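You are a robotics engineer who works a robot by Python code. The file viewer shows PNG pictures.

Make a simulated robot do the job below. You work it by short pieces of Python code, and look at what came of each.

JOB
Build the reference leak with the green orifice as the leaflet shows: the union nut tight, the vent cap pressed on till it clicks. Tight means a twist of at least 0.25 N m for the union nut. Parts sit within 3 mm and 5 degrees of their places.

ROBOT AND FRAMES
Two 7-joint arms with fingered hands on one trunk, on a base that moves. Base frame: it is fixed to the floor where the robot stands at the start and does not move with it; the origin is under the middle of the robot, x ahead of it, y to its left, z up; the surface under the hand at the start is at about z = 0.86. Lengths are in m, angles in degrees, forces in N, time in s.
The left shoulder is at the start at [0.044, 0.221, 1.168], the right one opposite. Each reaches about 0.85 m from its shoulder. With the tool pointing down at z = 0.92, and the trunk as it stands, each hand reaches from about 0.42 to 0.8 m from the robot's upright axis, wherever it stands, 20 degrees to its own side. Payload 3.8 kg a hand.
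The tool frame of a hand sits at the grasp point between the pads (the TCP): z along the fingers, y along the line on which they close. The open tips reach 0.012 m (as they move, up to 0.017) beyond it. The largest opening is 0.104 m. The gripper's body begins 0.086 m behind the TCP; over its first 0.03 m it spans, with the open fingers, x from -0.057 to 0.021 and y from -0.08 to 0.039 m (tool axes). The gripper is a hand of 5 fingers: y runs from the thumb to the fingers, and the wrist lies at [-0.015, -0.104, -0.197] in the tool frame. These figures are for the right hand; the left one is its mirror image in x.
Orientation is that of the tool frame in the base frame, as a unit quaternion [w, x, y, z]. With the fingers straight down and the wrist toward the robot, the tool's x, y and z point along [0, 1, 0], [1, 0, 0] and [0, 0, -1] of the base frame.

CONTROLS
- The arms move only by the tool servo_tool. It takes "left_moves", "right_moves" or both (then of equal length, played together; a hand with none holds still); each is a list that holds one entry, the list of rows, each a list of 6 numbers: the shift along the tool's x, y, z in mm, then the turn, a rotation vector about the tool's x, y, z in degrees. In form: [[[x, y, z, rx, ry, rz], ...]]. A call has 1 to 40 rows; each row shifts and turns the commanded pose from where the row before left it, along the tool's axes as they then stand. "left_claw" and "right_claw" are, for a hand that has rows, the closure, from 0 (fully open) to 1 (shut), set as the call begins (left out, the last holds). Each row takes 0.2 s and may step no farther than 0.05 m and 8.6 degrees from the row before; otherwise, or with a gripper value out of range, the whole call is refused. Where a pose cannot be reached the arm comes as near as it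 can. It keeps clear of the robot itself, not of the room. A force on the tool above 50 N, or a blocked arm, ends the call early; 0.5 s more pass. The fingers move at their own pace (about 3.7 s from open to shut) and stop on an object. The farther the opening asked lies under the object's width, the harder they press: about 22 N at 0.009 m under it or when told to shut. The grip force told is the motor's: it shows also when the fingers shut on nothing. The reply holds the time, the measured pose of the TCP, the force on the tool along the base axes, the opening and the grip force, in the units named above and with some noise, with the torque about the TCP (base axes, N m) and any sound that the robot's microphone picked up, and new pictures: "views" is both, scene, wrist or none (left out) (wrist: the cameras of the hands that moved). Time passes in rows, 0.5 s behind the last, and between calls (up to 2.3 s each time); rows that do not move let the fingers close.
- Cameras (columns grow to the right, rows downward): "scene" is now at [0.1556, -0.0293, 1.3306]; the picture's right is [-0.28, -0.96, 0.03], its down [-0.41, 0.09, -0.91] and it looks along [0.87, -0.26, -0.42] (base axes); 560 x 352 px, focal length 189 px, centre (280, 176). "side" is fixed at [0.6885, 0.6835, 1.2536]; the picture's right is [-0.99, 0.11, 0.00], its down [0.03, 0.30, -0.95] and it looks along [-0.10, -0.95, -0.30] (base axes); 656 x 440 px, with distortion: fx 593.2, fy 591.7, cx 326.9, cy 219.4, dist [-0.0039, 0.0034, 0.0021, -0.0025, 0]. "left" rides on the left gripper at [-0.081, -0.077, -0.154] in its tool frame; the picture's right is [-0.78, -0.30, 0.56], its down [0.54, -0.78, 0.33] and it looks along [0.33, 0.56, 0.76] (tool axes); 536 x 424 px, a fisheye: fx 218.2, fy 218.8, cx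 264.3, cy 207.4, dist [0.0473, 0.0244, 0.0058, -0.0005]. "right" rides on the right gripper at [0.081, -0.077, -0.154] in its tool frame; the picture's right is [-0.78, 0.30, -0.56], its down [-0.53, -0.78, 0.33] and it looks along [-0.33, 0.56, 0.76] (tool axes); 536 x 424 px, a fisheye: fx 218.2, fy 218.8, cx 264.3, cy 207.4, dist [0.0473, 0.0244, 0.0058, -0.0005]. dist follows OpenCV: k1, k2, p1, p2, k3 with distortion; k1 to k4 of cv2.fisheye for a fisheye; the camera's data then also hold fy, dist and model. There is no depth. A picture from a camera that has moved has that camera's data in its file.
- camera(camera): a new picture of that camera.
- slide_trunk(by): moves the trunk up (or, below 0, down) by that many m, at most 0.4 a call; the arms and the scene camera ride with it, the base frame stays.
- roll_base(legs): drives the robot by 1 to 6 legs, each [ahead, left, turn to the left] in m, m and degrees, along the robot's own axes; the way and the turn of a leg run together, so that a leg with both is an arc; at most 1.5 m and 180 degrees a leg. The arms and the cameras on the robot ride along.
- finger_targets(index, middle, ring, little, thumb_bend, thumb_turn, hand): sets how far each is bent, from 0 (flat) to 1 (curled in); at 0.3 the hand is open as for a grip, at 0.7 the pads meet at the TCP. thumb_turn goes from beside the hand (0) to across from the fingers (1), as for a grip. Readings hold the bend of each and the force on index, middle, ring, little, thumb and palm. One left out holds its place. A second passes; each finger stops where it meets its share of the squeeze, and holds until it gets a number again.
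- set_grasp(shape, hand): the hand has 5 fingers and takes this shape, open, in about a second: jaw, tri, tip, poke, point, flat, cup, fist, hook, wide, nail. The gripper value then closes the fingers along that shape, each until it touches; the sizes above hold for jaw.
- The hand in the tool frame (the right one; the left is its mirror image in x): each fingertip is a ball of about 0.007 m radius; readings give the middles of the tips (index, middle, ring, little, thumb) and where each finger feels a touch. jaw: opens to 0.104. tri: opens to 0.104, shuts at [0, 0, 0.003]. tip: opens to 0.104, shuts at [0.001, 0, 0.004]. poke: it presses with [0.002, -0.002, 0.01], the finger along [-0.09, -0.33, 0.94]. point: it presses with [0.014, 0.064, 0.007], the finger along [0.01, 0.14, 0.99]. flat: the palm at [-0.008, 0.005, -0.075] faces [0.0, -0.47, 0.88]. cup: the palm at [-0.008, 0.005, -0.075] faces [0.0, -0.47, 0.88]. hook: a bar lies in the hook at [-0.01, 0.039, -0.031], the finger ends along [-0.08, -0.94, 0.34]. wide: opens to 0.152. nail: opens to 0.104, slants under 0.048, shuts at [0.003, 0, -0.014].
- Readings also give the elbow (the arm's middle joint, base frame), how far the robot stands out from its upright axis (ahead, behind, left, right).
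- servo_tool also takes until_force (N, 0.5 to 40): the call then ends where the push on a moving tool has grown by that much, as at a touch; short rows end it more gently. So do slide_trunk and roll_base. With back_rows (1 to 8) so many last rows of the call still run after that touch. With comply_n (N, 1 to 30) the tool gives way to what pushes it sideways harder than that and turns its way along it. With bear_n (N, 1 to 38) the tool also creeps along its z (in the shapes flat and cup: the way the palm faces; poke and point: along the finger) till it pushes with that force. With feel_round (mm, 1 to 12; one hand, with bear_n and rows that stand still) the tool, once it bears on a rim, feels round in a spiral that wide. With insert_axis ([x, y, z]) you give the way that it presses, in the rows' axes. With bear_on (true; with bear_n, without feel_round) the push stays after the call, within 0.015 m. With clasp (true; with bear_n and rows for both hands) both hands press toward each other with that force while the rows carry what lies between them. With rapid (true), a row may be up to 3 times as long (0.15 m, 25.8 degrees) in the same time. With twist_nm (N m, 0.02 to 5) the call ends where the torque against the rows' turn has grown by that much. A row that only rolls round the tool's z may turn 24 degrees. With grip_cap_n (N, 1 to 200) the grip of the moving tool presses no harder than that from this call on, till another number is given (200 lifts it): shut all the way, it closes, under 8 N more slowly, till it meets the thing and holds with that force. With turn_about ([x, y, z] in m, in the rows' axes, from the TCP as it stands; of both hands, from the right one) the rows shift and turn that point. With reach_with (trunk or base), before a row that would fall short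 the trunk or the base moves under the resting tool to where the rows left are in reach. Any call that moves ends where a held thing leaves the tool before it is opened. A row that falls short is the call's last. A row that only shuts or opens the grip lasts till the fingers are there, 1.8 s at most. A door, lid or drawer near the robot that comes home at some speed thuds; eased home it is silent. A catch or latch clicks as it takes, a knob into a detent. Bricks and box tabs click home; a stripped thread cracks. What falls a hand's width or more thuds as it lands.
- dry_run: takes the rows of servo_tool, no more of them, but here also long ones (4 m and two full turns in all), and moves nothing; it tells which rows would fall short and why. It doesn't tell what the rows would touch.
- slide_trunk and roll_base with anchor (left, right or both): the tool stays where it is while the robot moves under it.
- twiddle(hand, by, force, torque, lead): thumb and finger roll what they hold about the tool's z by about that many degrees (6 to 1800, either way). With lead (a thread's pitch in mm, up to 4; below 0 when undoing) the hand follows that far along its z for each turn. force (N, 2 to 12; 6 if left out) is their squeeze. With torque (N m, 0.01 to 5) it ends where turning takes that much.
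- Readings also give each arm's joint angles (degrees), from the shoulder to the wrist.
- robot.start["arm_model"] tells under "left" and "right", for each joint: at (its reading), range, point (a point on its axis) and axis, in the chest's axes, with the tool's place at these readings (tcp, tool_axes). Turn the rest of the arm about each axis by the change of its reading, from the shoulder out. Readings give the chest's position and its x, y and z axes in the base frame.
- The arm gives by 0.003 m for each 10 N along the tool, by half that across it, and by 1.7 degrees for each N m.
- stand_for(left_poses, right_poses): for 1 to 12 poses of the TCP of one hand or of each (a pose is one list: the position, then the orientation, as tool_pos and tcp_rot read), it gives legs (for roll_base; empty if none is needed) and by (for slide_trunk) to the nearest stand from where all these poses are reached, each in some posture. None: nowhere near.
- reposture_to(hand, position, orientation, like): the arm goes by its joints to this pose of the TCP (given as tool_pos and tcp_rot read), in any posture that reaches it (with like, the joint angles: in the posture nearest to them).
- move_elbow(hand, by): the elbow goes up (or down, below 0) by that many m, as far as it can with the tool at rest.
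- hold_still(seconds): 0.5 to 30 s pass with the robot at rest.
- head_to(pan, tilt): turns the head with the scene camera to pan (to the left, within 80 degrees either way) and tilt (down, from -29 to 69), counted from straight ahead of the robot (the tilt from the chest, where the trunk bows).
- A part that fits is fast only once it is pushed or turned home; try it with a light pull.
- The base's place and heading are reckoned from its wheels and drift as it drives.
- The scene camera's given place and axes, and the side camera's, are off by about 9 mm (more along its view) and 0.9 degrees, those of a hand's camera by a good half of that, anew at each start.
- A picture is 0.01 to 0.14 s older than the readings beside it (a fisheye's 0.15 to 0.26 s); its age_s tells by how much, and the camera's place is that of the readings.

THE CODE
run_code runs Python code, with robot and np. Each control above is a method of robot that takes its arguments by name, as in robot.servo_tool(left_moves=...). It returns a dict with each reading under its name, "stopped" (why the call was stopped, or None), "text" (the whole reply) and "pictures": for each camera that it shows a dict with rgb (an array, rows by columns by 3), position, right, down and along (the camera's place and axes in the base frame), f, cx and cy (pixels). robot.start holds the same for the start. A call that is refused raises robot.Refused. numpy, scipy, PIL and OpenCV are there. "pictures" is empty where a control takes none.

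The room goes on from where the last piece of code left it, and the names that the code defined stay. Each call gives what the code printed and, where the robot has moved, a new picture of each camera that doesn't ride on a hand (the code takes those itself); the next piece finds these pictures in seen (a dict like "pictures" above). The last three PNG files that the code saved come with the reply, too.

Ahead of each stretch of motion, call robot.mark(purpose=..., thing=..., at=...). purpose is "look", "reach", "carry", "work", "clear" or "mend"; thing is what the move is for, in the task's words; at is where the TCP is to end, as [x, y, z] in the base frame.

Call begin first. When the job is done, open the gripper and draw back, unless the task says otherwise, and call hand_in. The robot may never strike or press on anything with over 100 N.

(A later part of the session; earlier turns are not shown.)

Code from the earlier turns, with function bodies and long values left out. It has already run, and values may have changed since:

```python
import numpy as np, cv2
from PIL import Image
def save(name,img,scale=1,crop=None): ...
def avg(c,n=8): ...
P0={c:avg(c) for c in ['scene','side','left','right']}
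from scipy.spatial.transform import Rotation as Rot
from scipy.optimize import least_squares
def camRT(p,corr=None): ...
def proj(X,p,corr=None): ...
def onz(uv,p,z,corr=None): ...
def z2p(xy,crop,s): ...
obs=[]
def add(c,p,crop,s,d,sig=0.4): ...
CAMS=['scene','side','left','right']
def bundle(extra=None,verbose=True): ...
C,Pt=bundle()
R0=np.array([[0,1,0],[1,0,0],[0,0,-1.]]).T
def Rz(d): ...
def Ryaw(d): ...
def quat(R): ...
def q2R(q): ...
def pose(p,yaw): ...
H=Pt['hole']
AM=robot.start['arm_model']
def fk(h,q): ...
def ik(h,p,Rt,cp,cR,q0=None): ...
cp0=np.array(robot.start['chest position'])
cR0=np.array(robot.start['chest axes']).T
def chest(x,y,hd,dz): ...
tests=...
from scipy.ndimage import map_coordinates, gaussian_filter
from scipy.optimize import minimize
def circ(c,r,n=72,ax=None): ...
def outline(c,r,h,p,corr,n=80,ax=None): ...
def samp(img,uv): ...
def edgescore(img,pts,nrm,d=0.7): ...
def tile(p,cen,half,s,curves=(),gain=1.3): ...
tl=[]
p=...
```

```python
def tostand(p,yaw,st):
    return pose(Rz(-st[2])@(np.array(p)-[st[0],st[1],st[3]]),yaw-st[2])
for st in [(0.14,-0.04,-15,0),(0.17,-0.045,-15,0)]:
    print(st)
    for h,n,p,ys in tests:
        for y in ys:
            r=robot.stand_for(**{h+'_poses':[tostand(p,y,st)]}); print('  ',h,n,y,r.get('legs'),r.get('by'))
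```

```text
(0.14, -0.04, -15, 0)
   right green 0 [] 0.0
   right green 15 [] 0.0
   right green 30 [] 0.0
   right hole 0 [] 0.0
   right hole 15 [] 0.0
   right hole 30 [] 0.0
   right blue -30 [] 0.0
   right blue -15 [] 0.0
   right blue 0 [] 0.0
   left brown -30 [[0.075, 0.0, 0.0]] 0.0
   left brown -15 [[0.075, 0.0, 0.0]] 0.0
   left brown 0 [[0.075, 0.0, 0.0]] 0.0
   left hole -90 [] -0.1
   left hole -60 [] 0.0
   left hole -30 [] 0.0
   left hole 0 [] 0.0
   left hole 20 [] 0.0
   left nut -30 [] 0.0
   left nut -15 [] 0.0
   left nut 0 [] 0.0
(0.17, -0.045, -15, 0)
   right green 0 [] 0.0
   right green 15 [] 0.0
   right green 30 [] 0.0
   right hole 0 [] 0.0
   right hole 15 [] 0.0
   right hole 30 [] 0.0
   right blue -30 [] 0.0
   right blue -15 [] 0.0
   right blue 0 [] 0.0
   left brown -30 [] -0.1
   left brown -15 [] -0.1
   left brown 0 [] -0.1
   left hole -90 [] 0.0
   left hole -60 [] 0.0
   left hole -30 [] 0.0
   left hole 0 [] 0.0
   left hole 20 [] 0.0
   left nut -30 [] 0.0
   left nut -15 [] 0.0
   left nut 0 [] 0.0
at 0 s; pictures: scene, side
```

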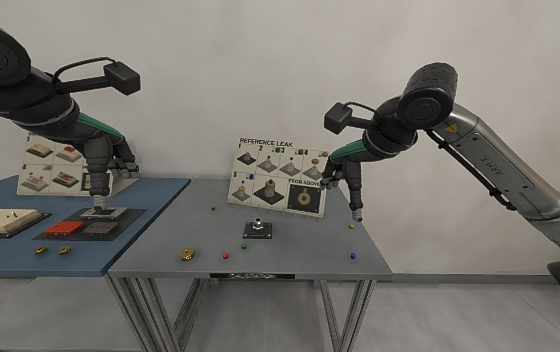

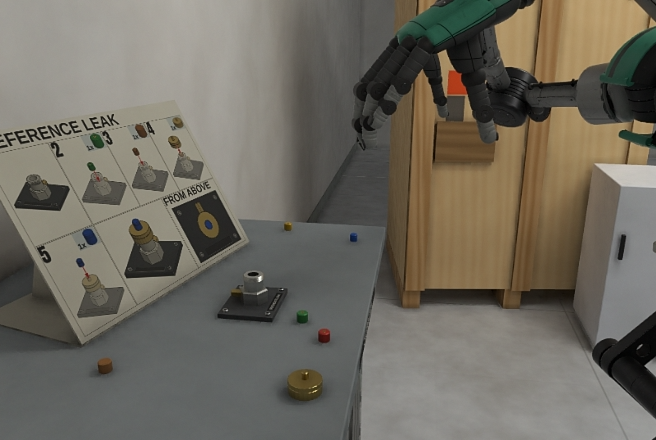

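```python
LAST=dict(robot.start)
def upd(r):
    for k,v in r.items():
        if k!='pictures': LAST[k]=v
    return r
def cur(h): return np.array(LAST[h+'_tool_pos']),q2R(LAST[h+'_tcp_rot'])
def rows_from(p,R,poses):
    rows=[]
    for p1,R1 in poses:
        rows.append([float(v) for v in list(R.T@(np.array(p1)-p)*1000)+list(np.degrees(Rot.from_matrix(R.T@R1).as_rotvec()))]); p,R=np.array(p1),R1
    return rows
def st_pose(p,yaw,st): return Rz(-st[2])@(np.array(p)-[st[0],st[1],st[3]]),Ryaw(yaw-st[2])
for st in [(0.15,-0.04,-15,0),(0.17,-0.03,-12,0)]:
    L=[st_pose(*a,st) for a in [([0.879,0.04,0.95],-15),([0.879,0.04,0.87],-15),([0.879,0.04,0.96],-15),(H+[0,0,.05],-30),(H+[0,0,.01],-30),([0.645,0.107,0.95],-30),([0.645,0.107,0.87],-30),(H+[0,0,.05],0),(H+[0,0,.01],0),(H+[0,0,.01],-45),(H+[0,0,.01],-90)]]
    print(robot.dry_run(left_moves=[rows_from(*cur('left'),L)])['text'])
    Rr=[st_pose(*a,st) for a in [([0.636,-0.061,0.95],10),([0.636,-0.061,0.87],10),(H+[0,0,.05],10),(H+[0,0,.01],10),([0.513,-0.382,0.96],0),([0.513,-0.382,0.87],0)]]
    print(robot.dry_run(right_moves=[rows_from(*cur('right'),Rr)])['text'])
```

```text
every row is in reach
left fingertips at the last pose, as now bent (base frame): [[0.563, 0.009, 0.918], [0.58, 0.013, 0.917], [0.597, 0.016, 0.921], [0.611, 0.023, 0.94], [0.539, 0.124, 0.919]]
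every row is in reach
right fingertips at the last pose, as now bent (base frame): [[0.495, -0.216, 0.869], [0.5, -0.232, 0.868], [0.505, -0.248, 0.872], [0.507, -0.263, 0.89], [0.384, -0.252, 0.869]]
every row is in reach
left fingertips at the last pose, as now bent (base frame): [[0.546, -0.034, 0.918], [0.562, -0.032, 0.917], [0.579, -0.029, 0.921], [0.593, -0.023, 0.94], [0.527, 0.082, 0.919]]
every row is in reach
right fingertips at the last pose, as now bent (base frame): [[0.466, -0.255, 0.869], [0.47, -0.272, 0.868], [0.474, -0.288, 0.872], [0.475, -0.303, 0.89], [0.352, -0.285, 0.869]]
at 0 s; pictures: scene, side
```

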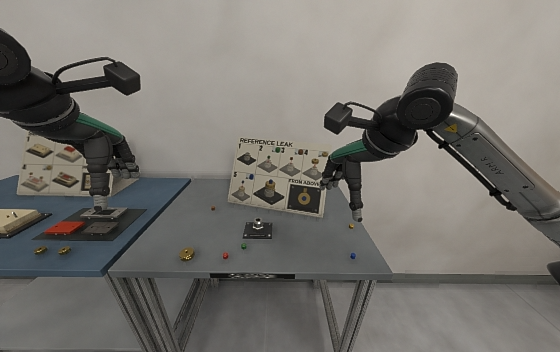

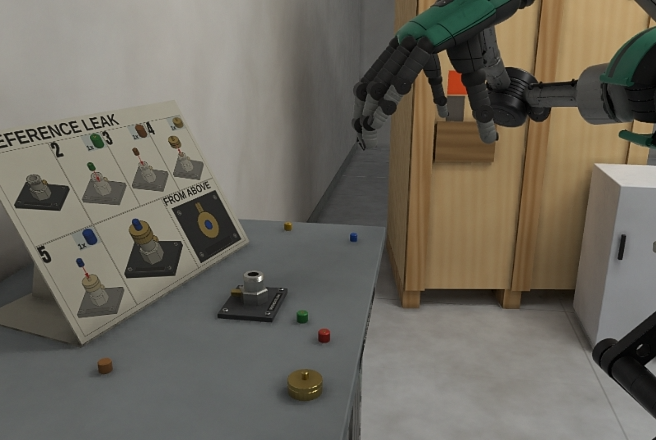

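```python
def show(r,h=None):
    upd(r); print('stopped:',r.get('stopped'))
    for l in r['text'].split('\n'):
        o={'left':'right','right':'left'}.get(h)
        if o and l.startswith(o+'_'): continue
        if any(l.startswith(k) for k in ['trunk travel','stands out','chest axes','head pan']): continue
        print(l)
robot.mark(purpose='reach',thing='green orifice',at=[0.636,-0.061,0.875])
r=robot.roll_base(legs=[[0.155,-0.02,-15]]); show(r)
P1={c:avg(c) for c in CAMS}
save('a.png',P1['left']['rgb'],2); save('b.png',P1['right']['rgb'],2)
```

```text
stopped: None
time_s: 2.1
left_tool_pos: [0.7031, -0.0269, 1.1625]
left_tcp_rot: [-0.001, 0.791, 0.612, -0.001]
left_force: [-0.2, 0.5, 0.5]
left_wrist_torque: [-0.02, -0.03, 0.01]
left_gripper_width: 0.1038
left_finger_force: 0.1
left_shape: jaw
left_bend: [0.3, 0.3, 0.3, 0.3, 0.3, 0.97]
left_finger forces: [0.0, 0.0, 0.0, 0.0, 0.1, 0.1]
left_fingertips: [[-0.0053, 0.0579, 0.0021], [0.0109, 0.0591, 0.0043], [0.0278, 0.0601, -0.0001], [0.0425, 0.0571, -0.0185], [-0.0006, -0.0587, 0.0028]]
left_joint angles: [88.1, 37.0, -46.2, 103.1, 57.2, -107.4, 46.9]
left_elbow: [0.5268, 0.2552, 1.151]
right_tool_pos: [0.5239, -0.3963, 1.1265]
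right_tcp_rot: [0.0, 0.791, 0.612, 0.0]
right_force: [-0.1, -0.8, -0.4]
right_wrist_torque: [-0.03, 0.01, 0.02]
right_gripper_width: 0.1037
right_finger_force: 0.2
right_shape: jaw
right_bend: [0.3, 0.3, 0.3, 0.3, 0.3, 0.97]
right_finger forces: [0.0, 0.0, 0.0, 0.0, 0.1, 0.1]
right_fingertips: [[0.0056, 0.058, 0.0031], [-0.0111, 0.0592, 0.004], [-0.0287, 0.0594, 0.0001], [-0.0423, 0.0572, -0.0192], [0.0002, -0.0591, 0.002]]
right_joint angles: [69.4, 62.3, -29.1, 124.3, -111.2, 103.2, -135.3]
right_elbow: [0.2149, -0.5442, 1.1221]
robot x, y, heading: [0.1484, -0.0378, -14.5]
chest position: [0.1538, -0.0396, 1.1723]
at 2 s; pictures: scene, side, a.png, b.png
```

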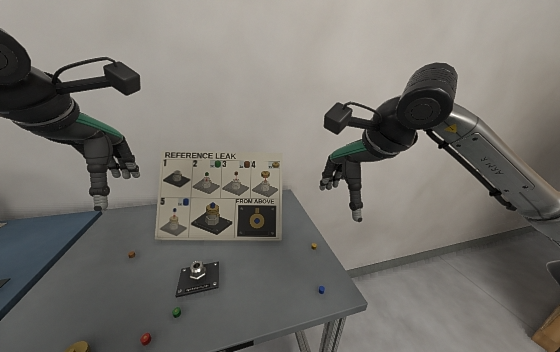

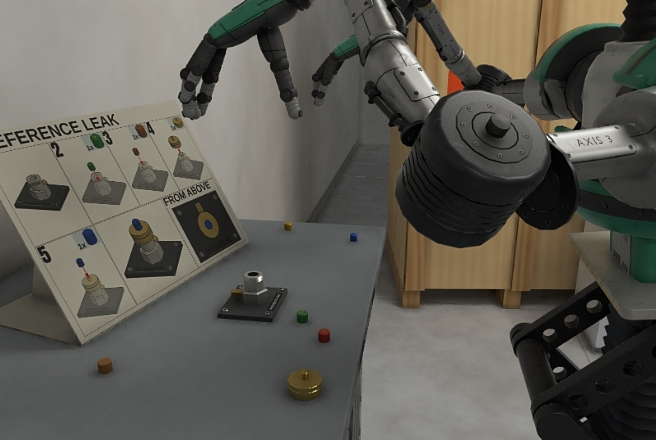

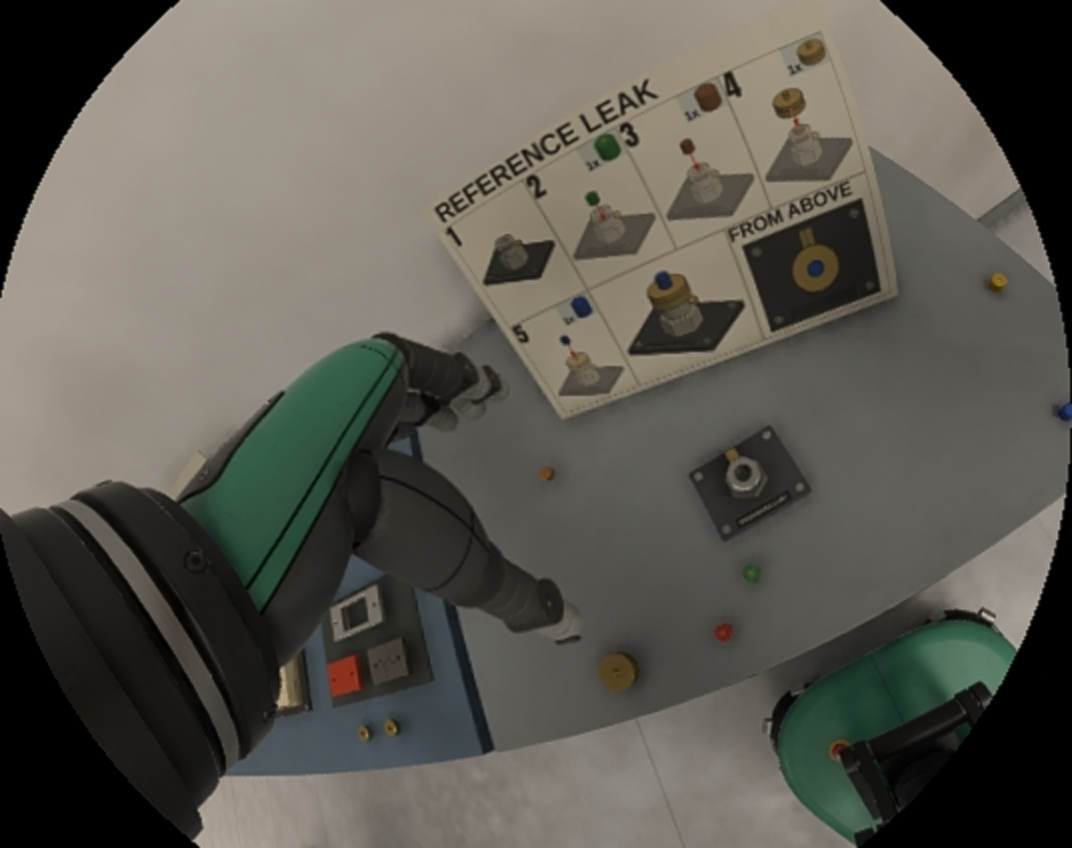

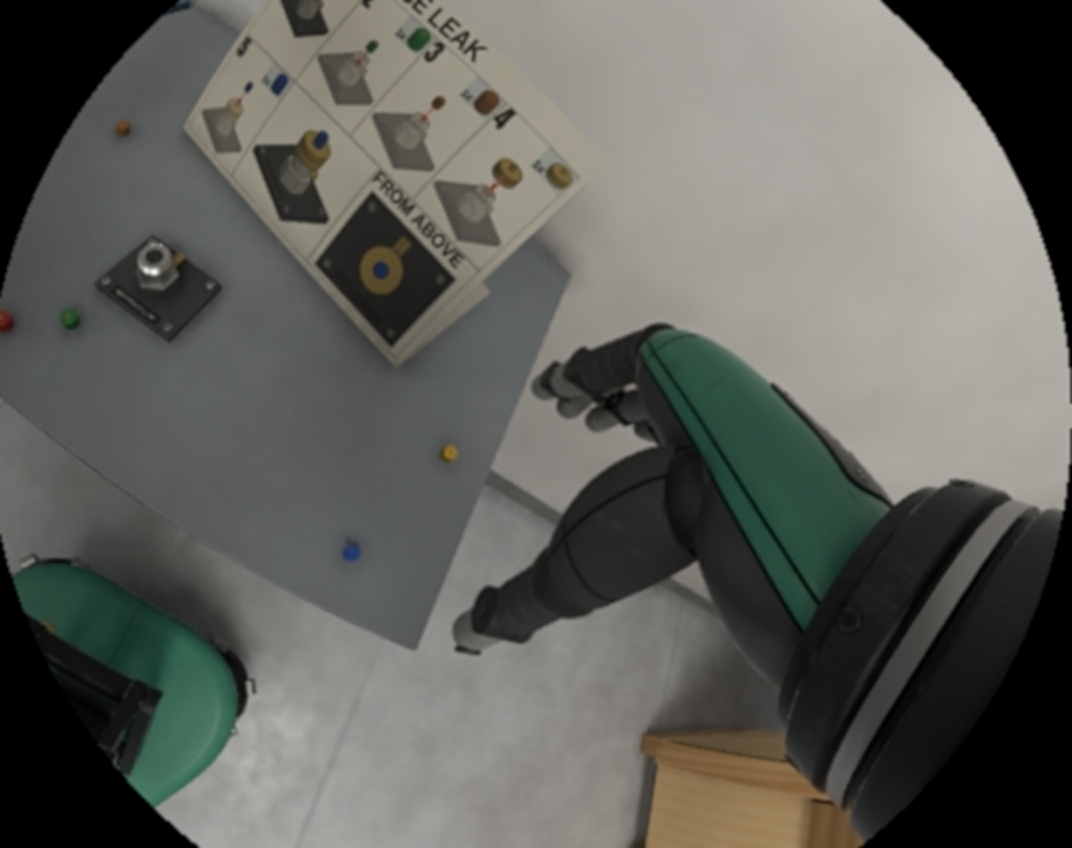

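```python
from scipy.spatial.transform import Slerp
from scipy.interpolate import BSpline
CMD={}
def path(p0,R0_,p1,R1,via=(),step=0.03,astep=6.5,nmin=2):
    ctrl=np.array([p0]+[np.array(v,float) for v in via]+[p1],float); k=min(2,len(ctrl)-1)
    kn=np.r_[[0]*k,np.linspace(0,1,len(ctrl)-k+1),[1]*k]
    pts=BSpline(kn,ctrl,k)(np.linspace(0,1,400)); d=np.r_[0,np.cumsum(np.linalg.norm(np.diff(pts,axis=0),axis=1))]
    ang=np.degrees(Rot.from_matrix(R0_.T@R1).magnitude())
    n=int(max(nmin,np.ceil(1.3*d[-1]/step),np.ceil(1.3*ang/astep)))
    t=np.arange(1,n+1)/n; s=0.5*t+0.5*(3*t**2-2*t**3)
    sl=Slerp([0,1],Rot.from_matrix([R0_,R1]))
    return [(np.array([np.interp(u*d[-1],d,pts[:,j]) for j in range(3)]) if d[-1]>1e-9 else np.array(p1,float),sl(min(u,1)).as_matrix()) for u in s]
def go(h,p1,R1=None,via=(),claw=None,step=0.03,hold=0,nmin=2,start=None,quiet=False,**kw):
    p0,R_=start if start is not None else CMD.get(h) or cur(h)
    if R1 is None: R1=R_
    rows=rows_from(p0,R_,path(p0,R_,np.array(p1,float),R1,via,step,nmin=nmin))+[[0]*6]*hold
    a={h+'_moves':[rows]}
    if claw is not None: a[h+'_claw']=claw
    r=robot.servo_tool(**a,**kw); upd(r)
    CMD[h]=(np.array(p1,float),R1) if not r['stopped'] and 'bear_n' not in kw else None
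    if not quiet: show(r,h)
    print('target',np.array(p1),'err mm',(cur(h)[0]-p1)*1000,'rot err',np.degrees(Rot.from_matrix(R1.T@cur(h)[1]).as_rotvec()))
    return r
robot.mark(purpose='reach',thing='green orifice',at=[0.636,-0.061,0.93])
r=robot.set_grasp(shape='tip',hand='left'); show(r,'left')
r=go('left',[0.636,-0.061,0.93],Ryaw(-25),claw=0.65)
P2={c:avg(c) for c in CAMS}
save('a.png',P2['left']['rgb'],2); save('b.png',P2['side']['rgb'],4,(200,140,440,380))
```

```text
stopped: None
time_s: 3.0
left_tool_pos: [0.7047, -0.0278, 1.1597]
left_tcp_rot: [-0.001, 0.791, 0.612, -0.001]
left_force: [0.5, -0.4, 0.6]
left_wrist_torque: [-0.01, 0.03, -0.02]
left_gripper_width: 0.0977
left_finger_force: 0.1
left_shape: tip
left_bend: [0.31, 0.9, 0.93, 0.92, 0.33, 0.97]
left_finger forces: [0.1, 0.0, 0.0, 0.0, 0.0, 0.1]
left_fingertips: [[-0.0004, 0.058, 0.0023], [0.0091, -0.0039, -0.0425], [0.0257, -0.0069, -0.0515], [0.0356, -0.0081, -0.0548], [-0.0006, -0.0587, 0.0028]]
left_joint angles: [88.1, 37.0, -46.2, 103.1, 57.2, -107.4, 47.0]
left_elbow: [0.5251, 0.2539, 1.1501]
robot x, y, heading: [0.1483, -0.0378, -14.5]
chest position: [0.1536, -0.0411, 1.1733]
stopped: None
time_s: 5.8
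left_tool_pos: [0.6343, -0.0624, 0.9326]
left_tcp_rot: [0.0, 0.842, 0.539, 0.001]
left_force: [0.0, -0.3, -0.8]
left_wrist_torque: [0.02, -0.01, 0.02]
left_gripper_width: 0.0364
left_finger_force: 0.1
left_shape: tip
left_bend: [0.56, 0.93, 0.95, 0.96, 0.57, 1.0]
left_finger forces: [0.0, 0.0, 0.0, 0.0, 0.1, 0.0]
left_fingertips: [[0.0004, 0.0242, 0.0044], [0.0095, -0.0036, -0.0465], [0.0242, -0.007, -0.0545], [0.0364, -0.0082, -0.0617], [0.0001, -0.0263, 0.0034]]
left_joint angles: [61.7, 47.6, -60.1, 124.2, 41.1, -83.8, 55.5]
left_elbow: [0.4776, 0.3084, 1.0573]
left joints allow a turn about the tool's z of: [220.0, -110.0]
robot x, y, heading: [0.1483, -0.0378, -14.5]
chest position: [0.1534, -0.041, 1.1737]
target [ 0.636 -0.061  0.93 ] err mm [-1.7 -1.4  2.6] rot err [-0.0616  0.0967 -0.2501]
at 6 s; pictures: scene, side, a.png, b.png
```

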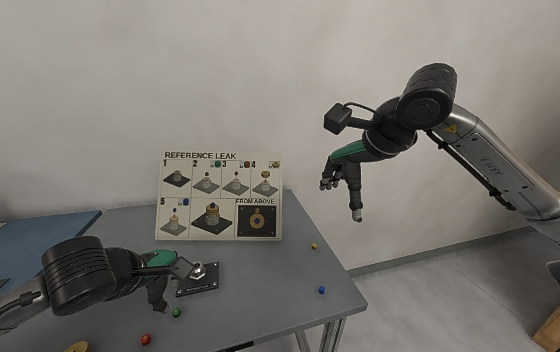

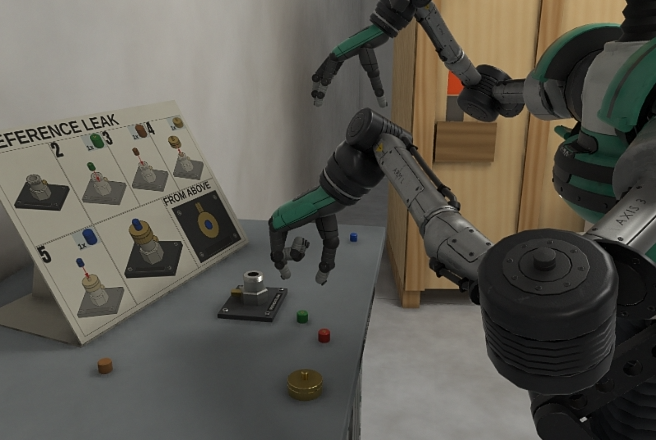

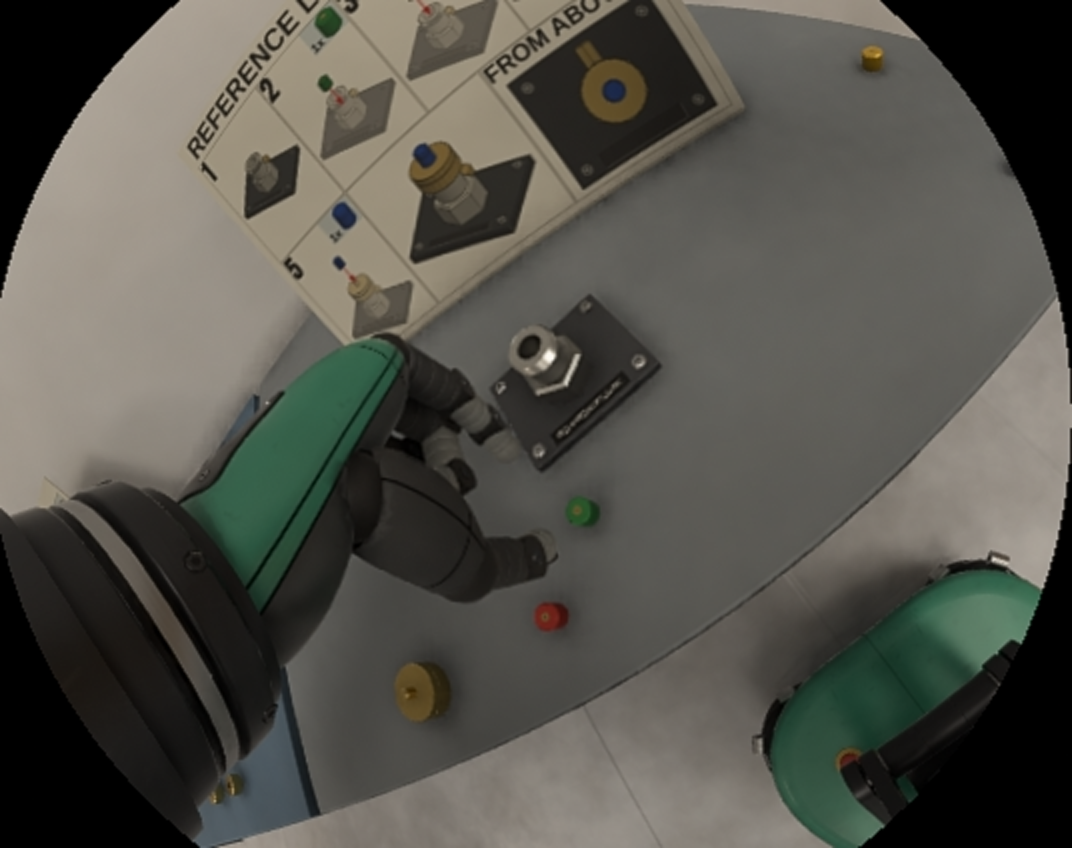

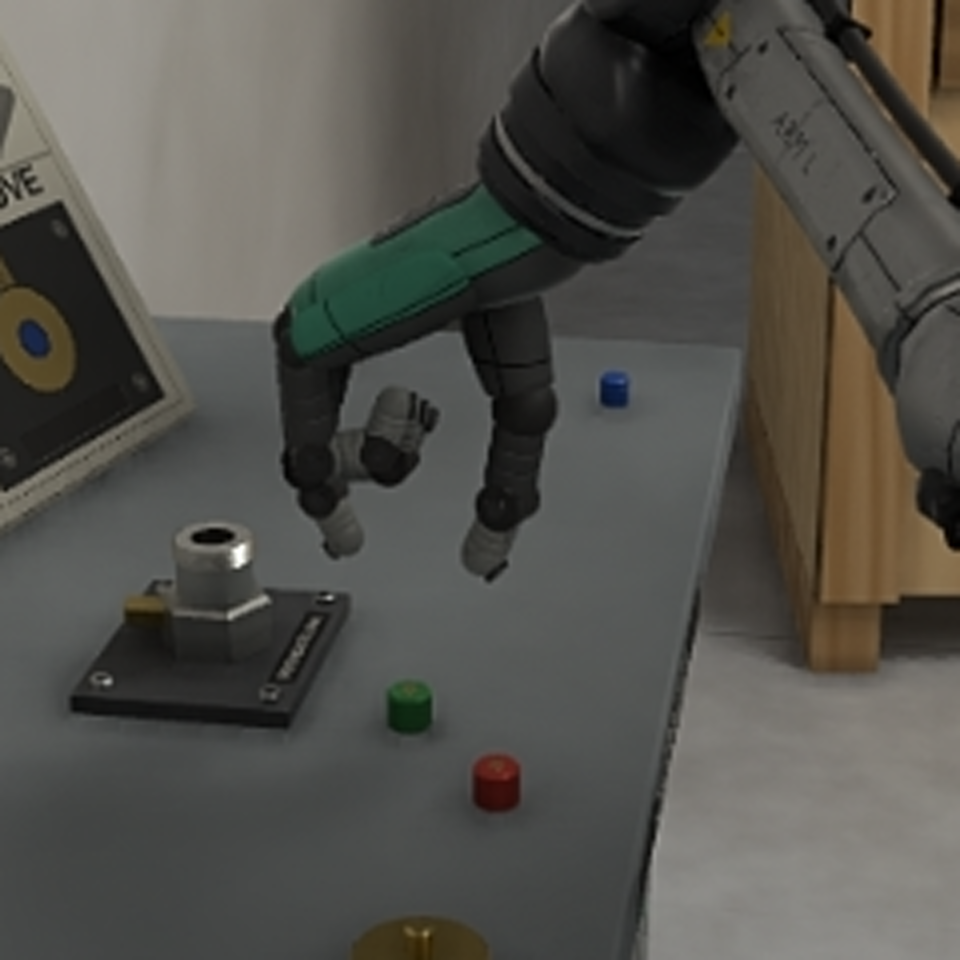

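```python
for i in range(4):
    r=robot.camera(camera='left'); p=r['pictures']['left']; print(p['position'],p['along'],p['right'])
print(r.keys())
for nm,PP in [('P0',P0),('P1',P1),('P2',P2)]: print(nm,PP['left']['position'],PP['right']['position'],PP['scene']['position'],PP['side']['position'],PP['side']['along'])
p,R=cur('left'); print(R.T@(P2['left']['position']-p)); print(R.T@camRT(P2['left'])[0])
a,b,_=fk('left',LAST['left_joint angles']); cR=np.array(LAST['chest axes']).T; print(cR@a+LAST['chest position'])
def sph(c,r,p,corr,n=24):
    R,t=camRT(p,corr); return proj(circ(c,r,n,ax=(c-t)/np.linalg.norm(c-t)),p,corr)
def tips(h):
    p,R=cur(h); t=np.array(LAST[h+'_fingertips']); return p+R@t[0],p+R@t[4]
tl=[]
for c in ['left','side']:
    p=P2[c]; cv=[sph(t,.007,p,C[c]) for t in tips('left')]+[outline(Pt['green'],.008,.013,p,C[c],30)[0],proj(circ(H,.0085,24),p,C[c])]
    tl.append(tile(p,proj(Pt['green']+[0.02,0,0.04],p,C[c])[0],60,6,cv))
Image.fromarray(np.hstack(tl)).save('a.png')
```

```text
[ 0.5302 -0.1047  1.0866] [ 0.6468  0.0717 -0.7594] [-0.593  -0.5789 -0.5598]
[ 0.5302 -0.1047  1.0866] [ 0.6468  0.0717 -0.7594] [-0.593  -0.5789 -0.5598]
[ 0.5302 -0.1047  1.0866] [ 0.6468  0.0717 -0.7594] [-0.593  -0.5789 -0.5598]
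[ 0.5302 -0.1047  1.0866] [ 0.6468  0.0717 -0.7594] [-0.593  -0.5789 -0.5598]
dict_keys(['stopped', 'text', 'taken', 'pictures'])
P0 [0.4559 0.0657 1.3151] [ 0.3755 -0.1694  1.2806] [ 0.1556 -0.0293  1.3306] [0.6885 0.6835 1.2536] [-0.1013 -0.948  -0.3018]
P1 [ 0.6079 -0.088   1.3164] [ 0.47   -0.2976  1.2816] [ 0.2924 -0.1059  1.3308] [0.6885 0.6835 1.2536] [-0.1013 -0.948  -0.3018]
P2 [ 0.5302 -0.1047  1.0866] [ 0.4698 -0.2983  1.2813] [ 0.2934 -0.1063  1.331 ] [0.6885 0.6835 1.2536] [-0.1013 -0.948  -0.3018]
[-0.0817 -0.0767 -0.1542]
[[-0.7749  0.5362  0.3346]
 [-0.2967 -0.776   0.5565]
 [ 0.5581  0.332   0.7605]]
[ 0.6336 -0.0622  0.9336]
at 6 s; pictures: a.png
```

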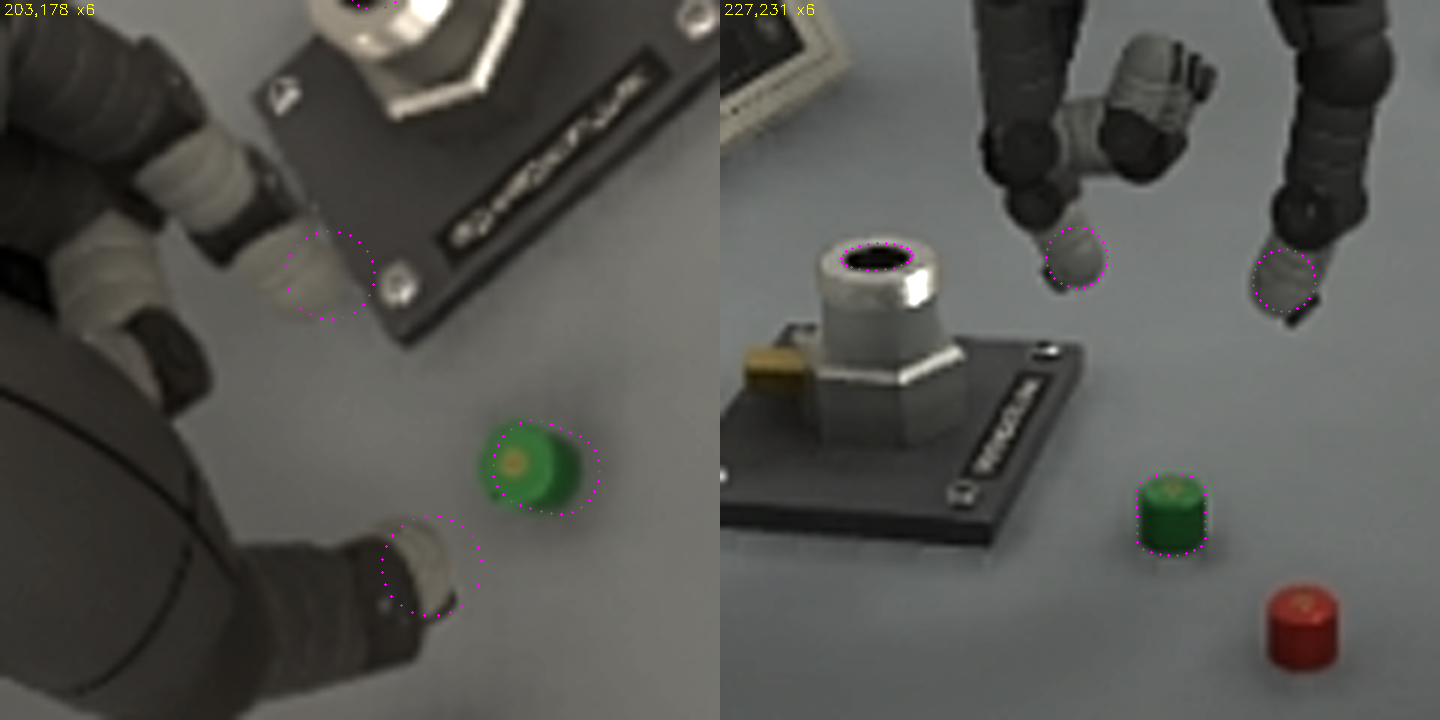

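```python
SH=dict(green=('cyl',.0078,.0126),red=('cyl',.0078,.0126),yellow=('cyl',.0078,.0126),brown=('cyl',.0079,.0122),blue=('cyl',.0068,.0132),nut=('cyl',.0198,.0157),hole=('circ',.0083,0),sBL=('circ',.004,0),sBR=('circ',.004,0),sFL=('circ',.004,0),sFR=('circ',.004,0))
Pt['nut']=np.array([0.6454,0.1068,0.8682])
def shape_pts(n,X,p,corr):
    k,r,h=SH[n]; return outline(X,r,max(h,1e-5),p,corr,60)
def fit2d(p,pts,nrm,rng=5,mask=None):
    img=p['rgb'].astype(float); d=0.7 if p.get('model')!='fisheye' else 1.0
    if mask is not None: pts,nrm=pts[mask],nrm[mask]
    f=lambda s:-np.sqrt(edgescore(img,pts+s,nrm,d)).mean()
    g=np.arange(-rng,rng+.1,0.75); best=min(((f(np.array([a,b])),a,b) for a in g for b in g))
    s=minimize(f,best[1:],method='Nelder-Mead',options=dict(initial_simplex=np.array(best[1:])+np.array([[0,0],[.4,0],[0,.4]]),xatol=.01,fatol=1e-4))
    return s.x,-s.fun
def detect(p,c,names,rng=5,s=5,half=16):
    out={}; tl=[]
    for n in names:
        pts,nrm=shape_pts(n,Pt[n],p,C[c]); sh,sc=fit2d(p,pts,nrm,rng); uv=proj(Pt[n],p,C[c])[0]+sh
        out[n]=uv; t=tile(p,uv,half,s,[(pts+sh)[::4]]); t[:18]=0
        cv2.putText(t,'%s %.1f %.1f'%(n,*sh),(2,13),0,.42,(255,255,0),1); tl.append(t)
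    return out,tl
def sheet(tl,n=9,name='a.png'):
    tl=list(tl)
    while len(tl)%n: tl.append(tl[0]*0)
    Image.fromarray(np.vstack([np.hstack(tl[i:i+n]) for i in range(0,len(tl),n)])).save(name)
S4=['sBL','sBR','sFL','sFR']
jobs=[('P0',P0,'side',['green','red','yellow','brown','blue','nut','hole']),
('P0',P0,'left',['green','red','brown','nut','hole']+S4),('P0',P0,'right',['green','red','brown','nut','hole','blue']+S4),
('P0',P0,'scene',['green','red','yellow','brown','blue','nut']),
('P1',P1,'left',['green','red','brown','nut','hole','yellow']+S4),('P1',P1,'right',['green','brown','hole','yellow','blue','sFL','sFR','sBR']),
('P1',P1,'scene',['green','red','yellow','brown','blue']),
('P2',P2,'left',['green','red','nut','hole','yellow']+S4)]
DET={}; TL=[]
for nm,PP,c,names in jobs:
    o,tl=detect(PP[c],c,names,rng=1.5 if nm=='P0' else 4.5); DET[nm,c]=(PP[c],o); TL+=tl
sheet(TL)
t1=tile(P2['left'],(260,248),40,12,gain=1.6); t2=tile(P2['side'],(303,275),30,16,gain=1.5)
Image.fromarray(t1).save('b.png'); Image.fromarray(t2).save('c.png')
```

```text
at 6 s; pictures: a.png, b.png, c.png
```

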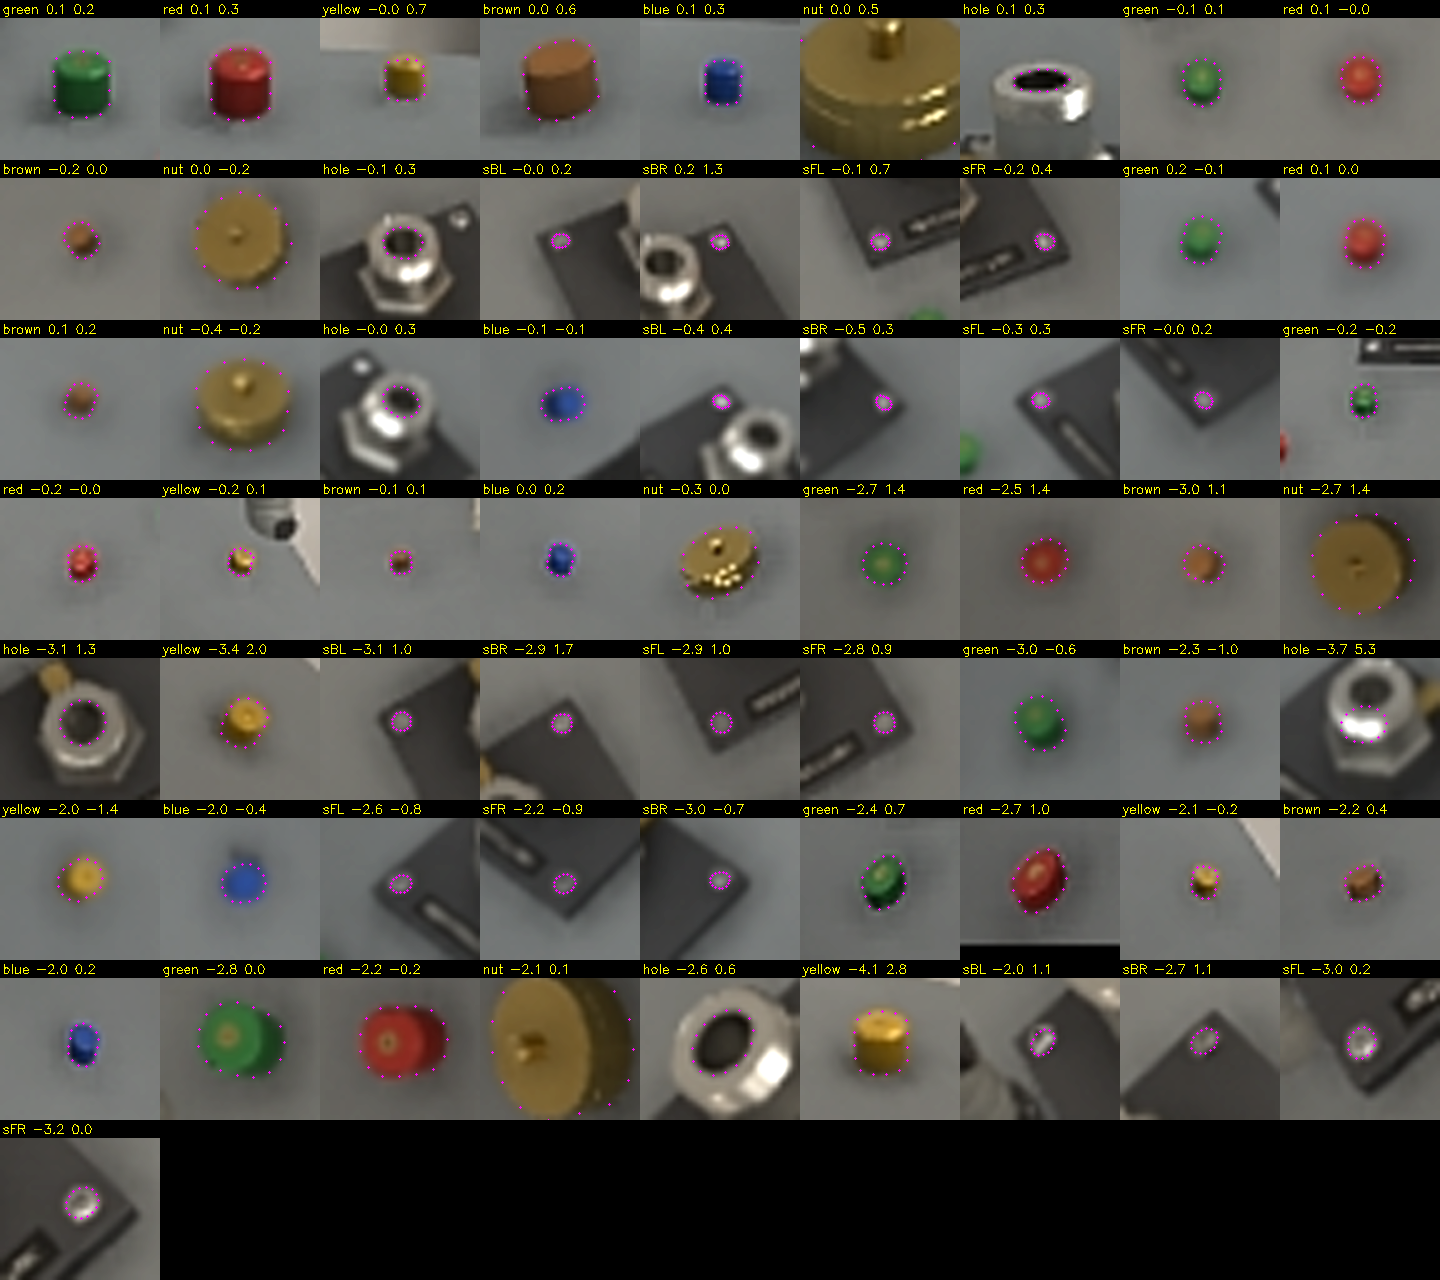

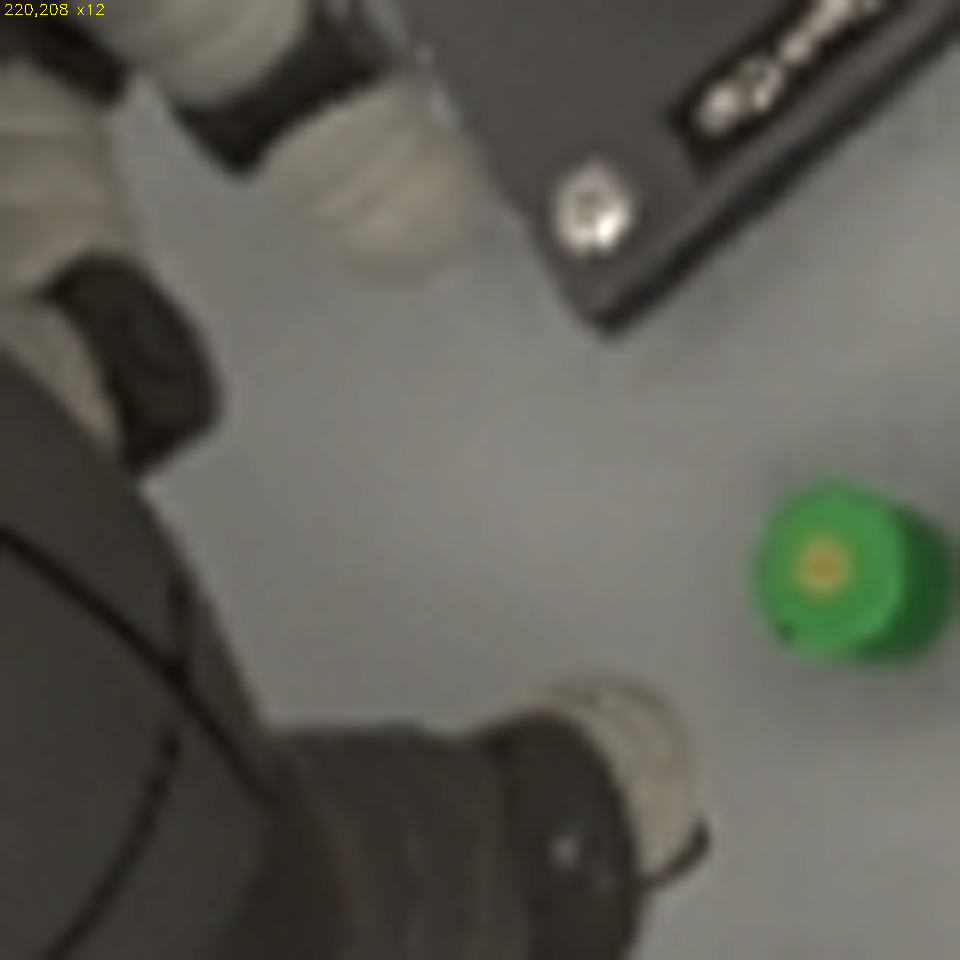

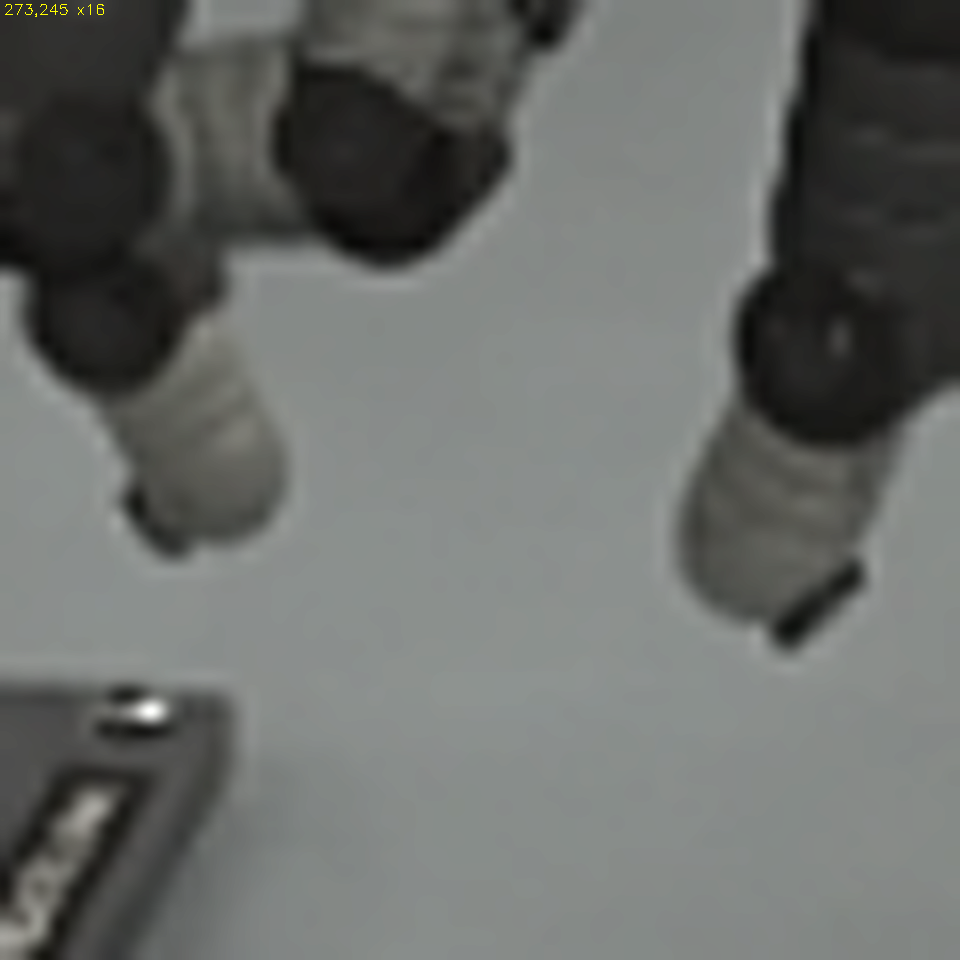

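```python
DET['P1','right'][1].pop('hole')
for c,p,k,uv,sg in obs:
    if c=='side' and k in('sBL','sFL','sFR'): DET['P0','side'][1][k]=uv
def orth(M):
    u,s,vt=np.linalg.svd(M); return u@vt
MNT={}
for h in ['left','right']:
    sx=-1 if h=='left' else 1
    Rm=orth(np.array([[-0.7757,0.2965*sx,-0.557*sx],[-0.535*sx,-0.777,0.332],[-0.3345*sx,0.5555,0.7612]]).T)
    MNT[h]=(np.array([0.081*sx,-0.077,-0.154]),Rm)
def tool_from_cam(p,h):
    R,t=camRT(p); Rt=R@MNT[h][1].T; return t-Rt@MNT[h][0],Rt
def withpose(p,h,tp,tR):
    q=dict(p); R=tR@MNT[h][1]; q['position']=tp+tR@MNT[h][0]; q['right'],q['down'],q['along']=R.T; return q
TIPOBS=[]  # (snapshot, hand, camera, picture, point in tool frame, pixel)
READ={('P2','left'):cur('left')[0]}
ft=np.array(LAST['left_fingertips'])
TIPOBS+=[('P2','left','left',P2['left'],ft[0],z2p((397,195),(220,208),12)),('P2','left','left',P2['left'],ft[4],z2p((603,775),(220,208),12)),
('P2','left','side',P2['side'],ft[0],z2p((210,468),(273,245),16)),('P2','left','side',P2['side'],ft[4],z2p((768,535),(273,245),16))]
ZT=[0.86,0.004]
def bundle2(verbose=True):
    global C,Pt,TP,TZ
    names=sorted({k for v in DET.values() for k in v[1]}); keys=[k for k in DET if k[1] in('left','right')]
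    x0=np.concatenate([np.concatenate([C[c] for c in CAMS]),np.zeros(3),[0.86],np.zeros(6*len(keys))]+[Pt[n] for n in names]); o=28+6*len(keys)
    base={k:tool_from_cam(DET[k][0],k[1]) for k in keys}
    def unpack(x): return {c:x[6*i:6*i+6] for i,c in enumerate(CAMS)},x[24:27],x[27],{k:x[28+6*i:34+6*i] for i,k in enumerate(keys)},{n:x[o+3*i:o+3+3*i] for i,n in enumerate(names)}
    def tp(k,D): return base[k][0]+D[k][:3],Rot.from_rotvec(D[k][3:]).as_matrix()@base[k][1]
    def res(x,lab=None):
        Cc,od,tz,D,P=unpack(x); r=[]
        for k,(p,d) in DET.items():
            if not d: continue
            if k in D: p=withpose(p,k[1],*tp(k,D))
            X=np.array([P[n] for n in d])
            if k[0]=='P0': X=X@Rz(np.degrees(od[2])).T+[od[0],od[1],0]
            e=proj(X,p,Cc[k[1]])-np.array(list(d.values())); r+=list(e.ravel()/.25)
            if lab is not None: lab+=[(k,n,v) for n,v in zip(d,e) if abs(v).max()>.55]
        for sn,h,c,p,X,uv in TIPOBS:
            a,b=tp((sn,h),D)
            if c==h: p=withpose(p,h,a,b)
            e=proj(a+b@X,p,Cc[c])[0]-uv; r+=list(e/.5)
            if lab is not None: lab.append((sn,c,'tip',e))
        for c in CAMS:
            f=1 if c in('scene','side') else .55
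            r+=list(Cc[c][:3]/(np.array([.0045,.0045,.008])*f)); r+=list(Cc[c][3:]/(np.radians(.55)*f))
        r+=list(od/[.004,.004,.01]); r.append((tz-ZT[0])/ZT[1])
        for k in keys:
            r+=list(D[k][:3]/.0007); r+=list(D[k][3:]/np.radians(.1))
            if k in READ: r+=list((tp(k,D)[0]-READ[k])/.001)
        for n in names:
            if n in SH and SH[n][0]=='cyl': r.append((P[n][2]-SH[n][2]/2-tz)/.0004)
        return np.array(r)
    s=least_squares(res,x0,x_scale=0.01,loss='soft_l1',f_scale=1.5); C,od,TZ,D,P=unpack(s.x); Pt.update(P)
    TP={k:tp(k,D) for k in keys}
    sd=unpack(np.sqrt(np.diag(np.linalg.inv(s.jac.T@s.jac))))
    if verbose:
        print('cost',s.cost,len(s.fun),'odo',od,'table',TZ,sd[2])
        for c in CAMS: print(c,C[c][:3]*1000,np.degrees(C[c][3:]))
        for k in keys: print(k,TP[k][0],D[k][:3]*1000,np.degrees(D[k][3:]))
        for n in names: print(n,Pt[n],sd[4][n]*1000)
        lab=[]; res(s.x,lab)
        for l in lab: print('  ',l)
bundle2()
```

```text
cost 39.08038317055354 207 odo [-0.0001 -0.0006 -0.0055] table 0.8595946264656421 0.0009847921712214452
scene [ 5.1097 -1.4732 15.6169] [0.0523 0.0993 0.2838]
side [-0.0281 -0.5719 -0.4839] [-0.4642  0.5538 -0.0553]
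left [ 2.8944  2.5032 -2.7626] [ 0.0748  0.8052 -0.0074]
right [0.0696 2.0311 4.0484] [ 0.1335  0.7403 -0.0281]
('P0', 'left') [0.5329 0.1473 1.1612] [0.0052 0.6154 0.1133] [ 0.0139 -0.0022  0.0417]
('P0', 'right') [ 0.4516 -0.2506  1.1268] [-0.8211 -0.1718  0.1571] [-0.017  -0.0018  0.0062]
('P1', 'left') [ 0.7033 -0.0296  1.1612] [ 0.1546 -0.5963 -1.3702] [-0.035   0.0075 -0.0028]
('P1', 'right') [ 0.5247 -0.3954  1.1272] [ 0.6999 -0.0898 -0.275 ] [-0.0199 -0.0338 -0.0054]
('P2', 'left') [ 0.6343 -0.0627  0.9335] [-0.1818  0.5714  0.5056] [-0.0076  0.0007 -0.0509]
blue [ 0.5142 -0.3819  0.8662] [1.2539 1.2645 1.0391]
brown [0.8799 0.039  0.8657] [1.3156 1.0227 1.0411]
green [ 0.6361 -0.062   0.8662] [0.7566 0.6782 0.9822]
hole [ 0.7035 -0.1203  0.9093] [0.781  0.7012 0.9406]
nut [0.6448 0.1054 0.867 ] [0.9651 0.9136 0.9817]
red [ 0.6113 -0.0054  0.866 ] [0.788  0.7325 0.9757]
sBL [ 0.7436 -0.0889  0.8687] [0.9147 0.7987 1.1252]
sBR [ 0.7223 -0.168   0.8684] [0.9702 0.815  1.2811]
sFL [ 0.6842 -0.0727  0.8687] [0.7959 0.6956 1.0076]
sFR [ 0.6627 -0.1517  0.8688] [0.7802 0.7298 1.0188]
yellow [ 0.6377 -0.4605  0.8658] [1.2742 1.6043 1.0548]
   ('P2', 'left', 'tip', array([ 0.3984, -0.2661]))
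   ('P2', 'left', 'tip', array([-0.3047, -0.0057]))
   ('P2', 'side', 'tip', array([0.3012, 0.1813]))
   ('P2', 'side', 'tip', array([0.1763, 0.0331]))
at 6 s; pictures: none, as the robot has not moved
```

```python
CMD['left']=(TP['P2','left'][0].copy(),Ryaw(-25))
g=Pt['green']; tgt=np.array([g[0],g[1],TZ+0.015])+Ryaw(-25)@[0,0.0006,0]
robot.mark(purpose='reach',thing='green orifice',at=list(tgt))
r=go('left',tgt,claw=0.75,step=0.015)
def snap(nm,h,names,tipfit=True,rng=2):
    PP={c:avg(c) for c in [h,'side']}; SN[nm]=PP
    o,tl=detect(PP[h],h,names,rng=rng); DET[nm,h]=(PP[h],o); READ[nm,h]=cur(h)[0]; sheet(tl,name='c.png')
    bundle2(False); print('fit TCP',TP[nm,h][0],'read',cur(h)[0],'cam',tool_from_cam(PP[h],h)[0])
    PP[h]=withpose(PP[h],h,*TP[nm,h]); return PP
SN={}
def view(PP,h,cen,fn=None,name='a.png',half=(40,28),gain=1.5):
    tl=[]
    for c,hf in zip([h,'side'],half):
        p=PP[c]; t=tile(p,proj(cen,p,C[c])[0],hf,int(round(400/hf)),fn(p,C[c]) if fn else (),gain); tl.append(cv2.copyMakeBorder(t,0,860-t.shape[0],0,4,cv2.BORDER_CONSTANT))
    Image.fromarray(np.hstack(tl)).save(name)
PP=snap('P3','left',['red','hole','sFL','sFR','nut'])
a,b=TP['P3','left']; ft=np.array(LAST['left_fingertips'])
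print('green in tool',b.T@(Pt['green']-a)*1000)
view(PP,'left',Pt['green'],lambda p,c:[sph(a+b@ft[0],.0066,p,c),sph(a+b@ft[4],.0073,p,c),outline(Pt['green'],.0078,.0126,p,c,30)[0]])
```

```text
stopped: None
time_s: 7.5
left_tool_pos: [0.6365, -0.0616, 0.8736]
left_tcp_rot: [-0.001, 0.842, 0.539, 0.001]
left_force: [0.6, -0.1, 0.1]
left_wrist_torque: [0.03, -0.01, 0.01]
left_gripper_width: 0.0265
left_finger_force: 0.1
left_shape: tip
left_bend: [0.6, 0.93, 0.95, 0.96, 0.6, 1.0]
left_finger forces: [0.3, 0.1, 0.0, 0.1, 0.1, 0.0]
left_fingertips: [[0.0006, 0.0199, 0.004], [0.0095, -0.0036, -0.0465], [0.0242, -0.007, -0.0545], [0.0364, -0.0082, -0.0617], [-0.0004, -0.0217, 0.0041]]
left_joint angles: [55.6, 47.5, -63.6, 121.0, 33.6, -76.9, 56.3]
left_elbow: [0.4654, 0.314, 1.0378]
left joints allow a turn about the tool's z of: [220.0, -110.0]
robot x, y, heading: [0.1483, -0.0378, -14.5]
chest position: [0.1534, -0.0409, 1.1737]
target [ 0.6367 -0.0623  0.8746] err mm [-0.1643  0.6723 -0.9946] rot err [ 0.0351  0.1583 -0.2501]
fit TCP [ 0.6371 -0.0624  0.8753] read [ 0.6365 -0.0616  0.8736] cam [ 0.6374 -0.063   0.8741]
green in tool [-0.0833 -1.1891 10.2943]
at 7 s; pictures: scene, side, c.png, a.png
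```

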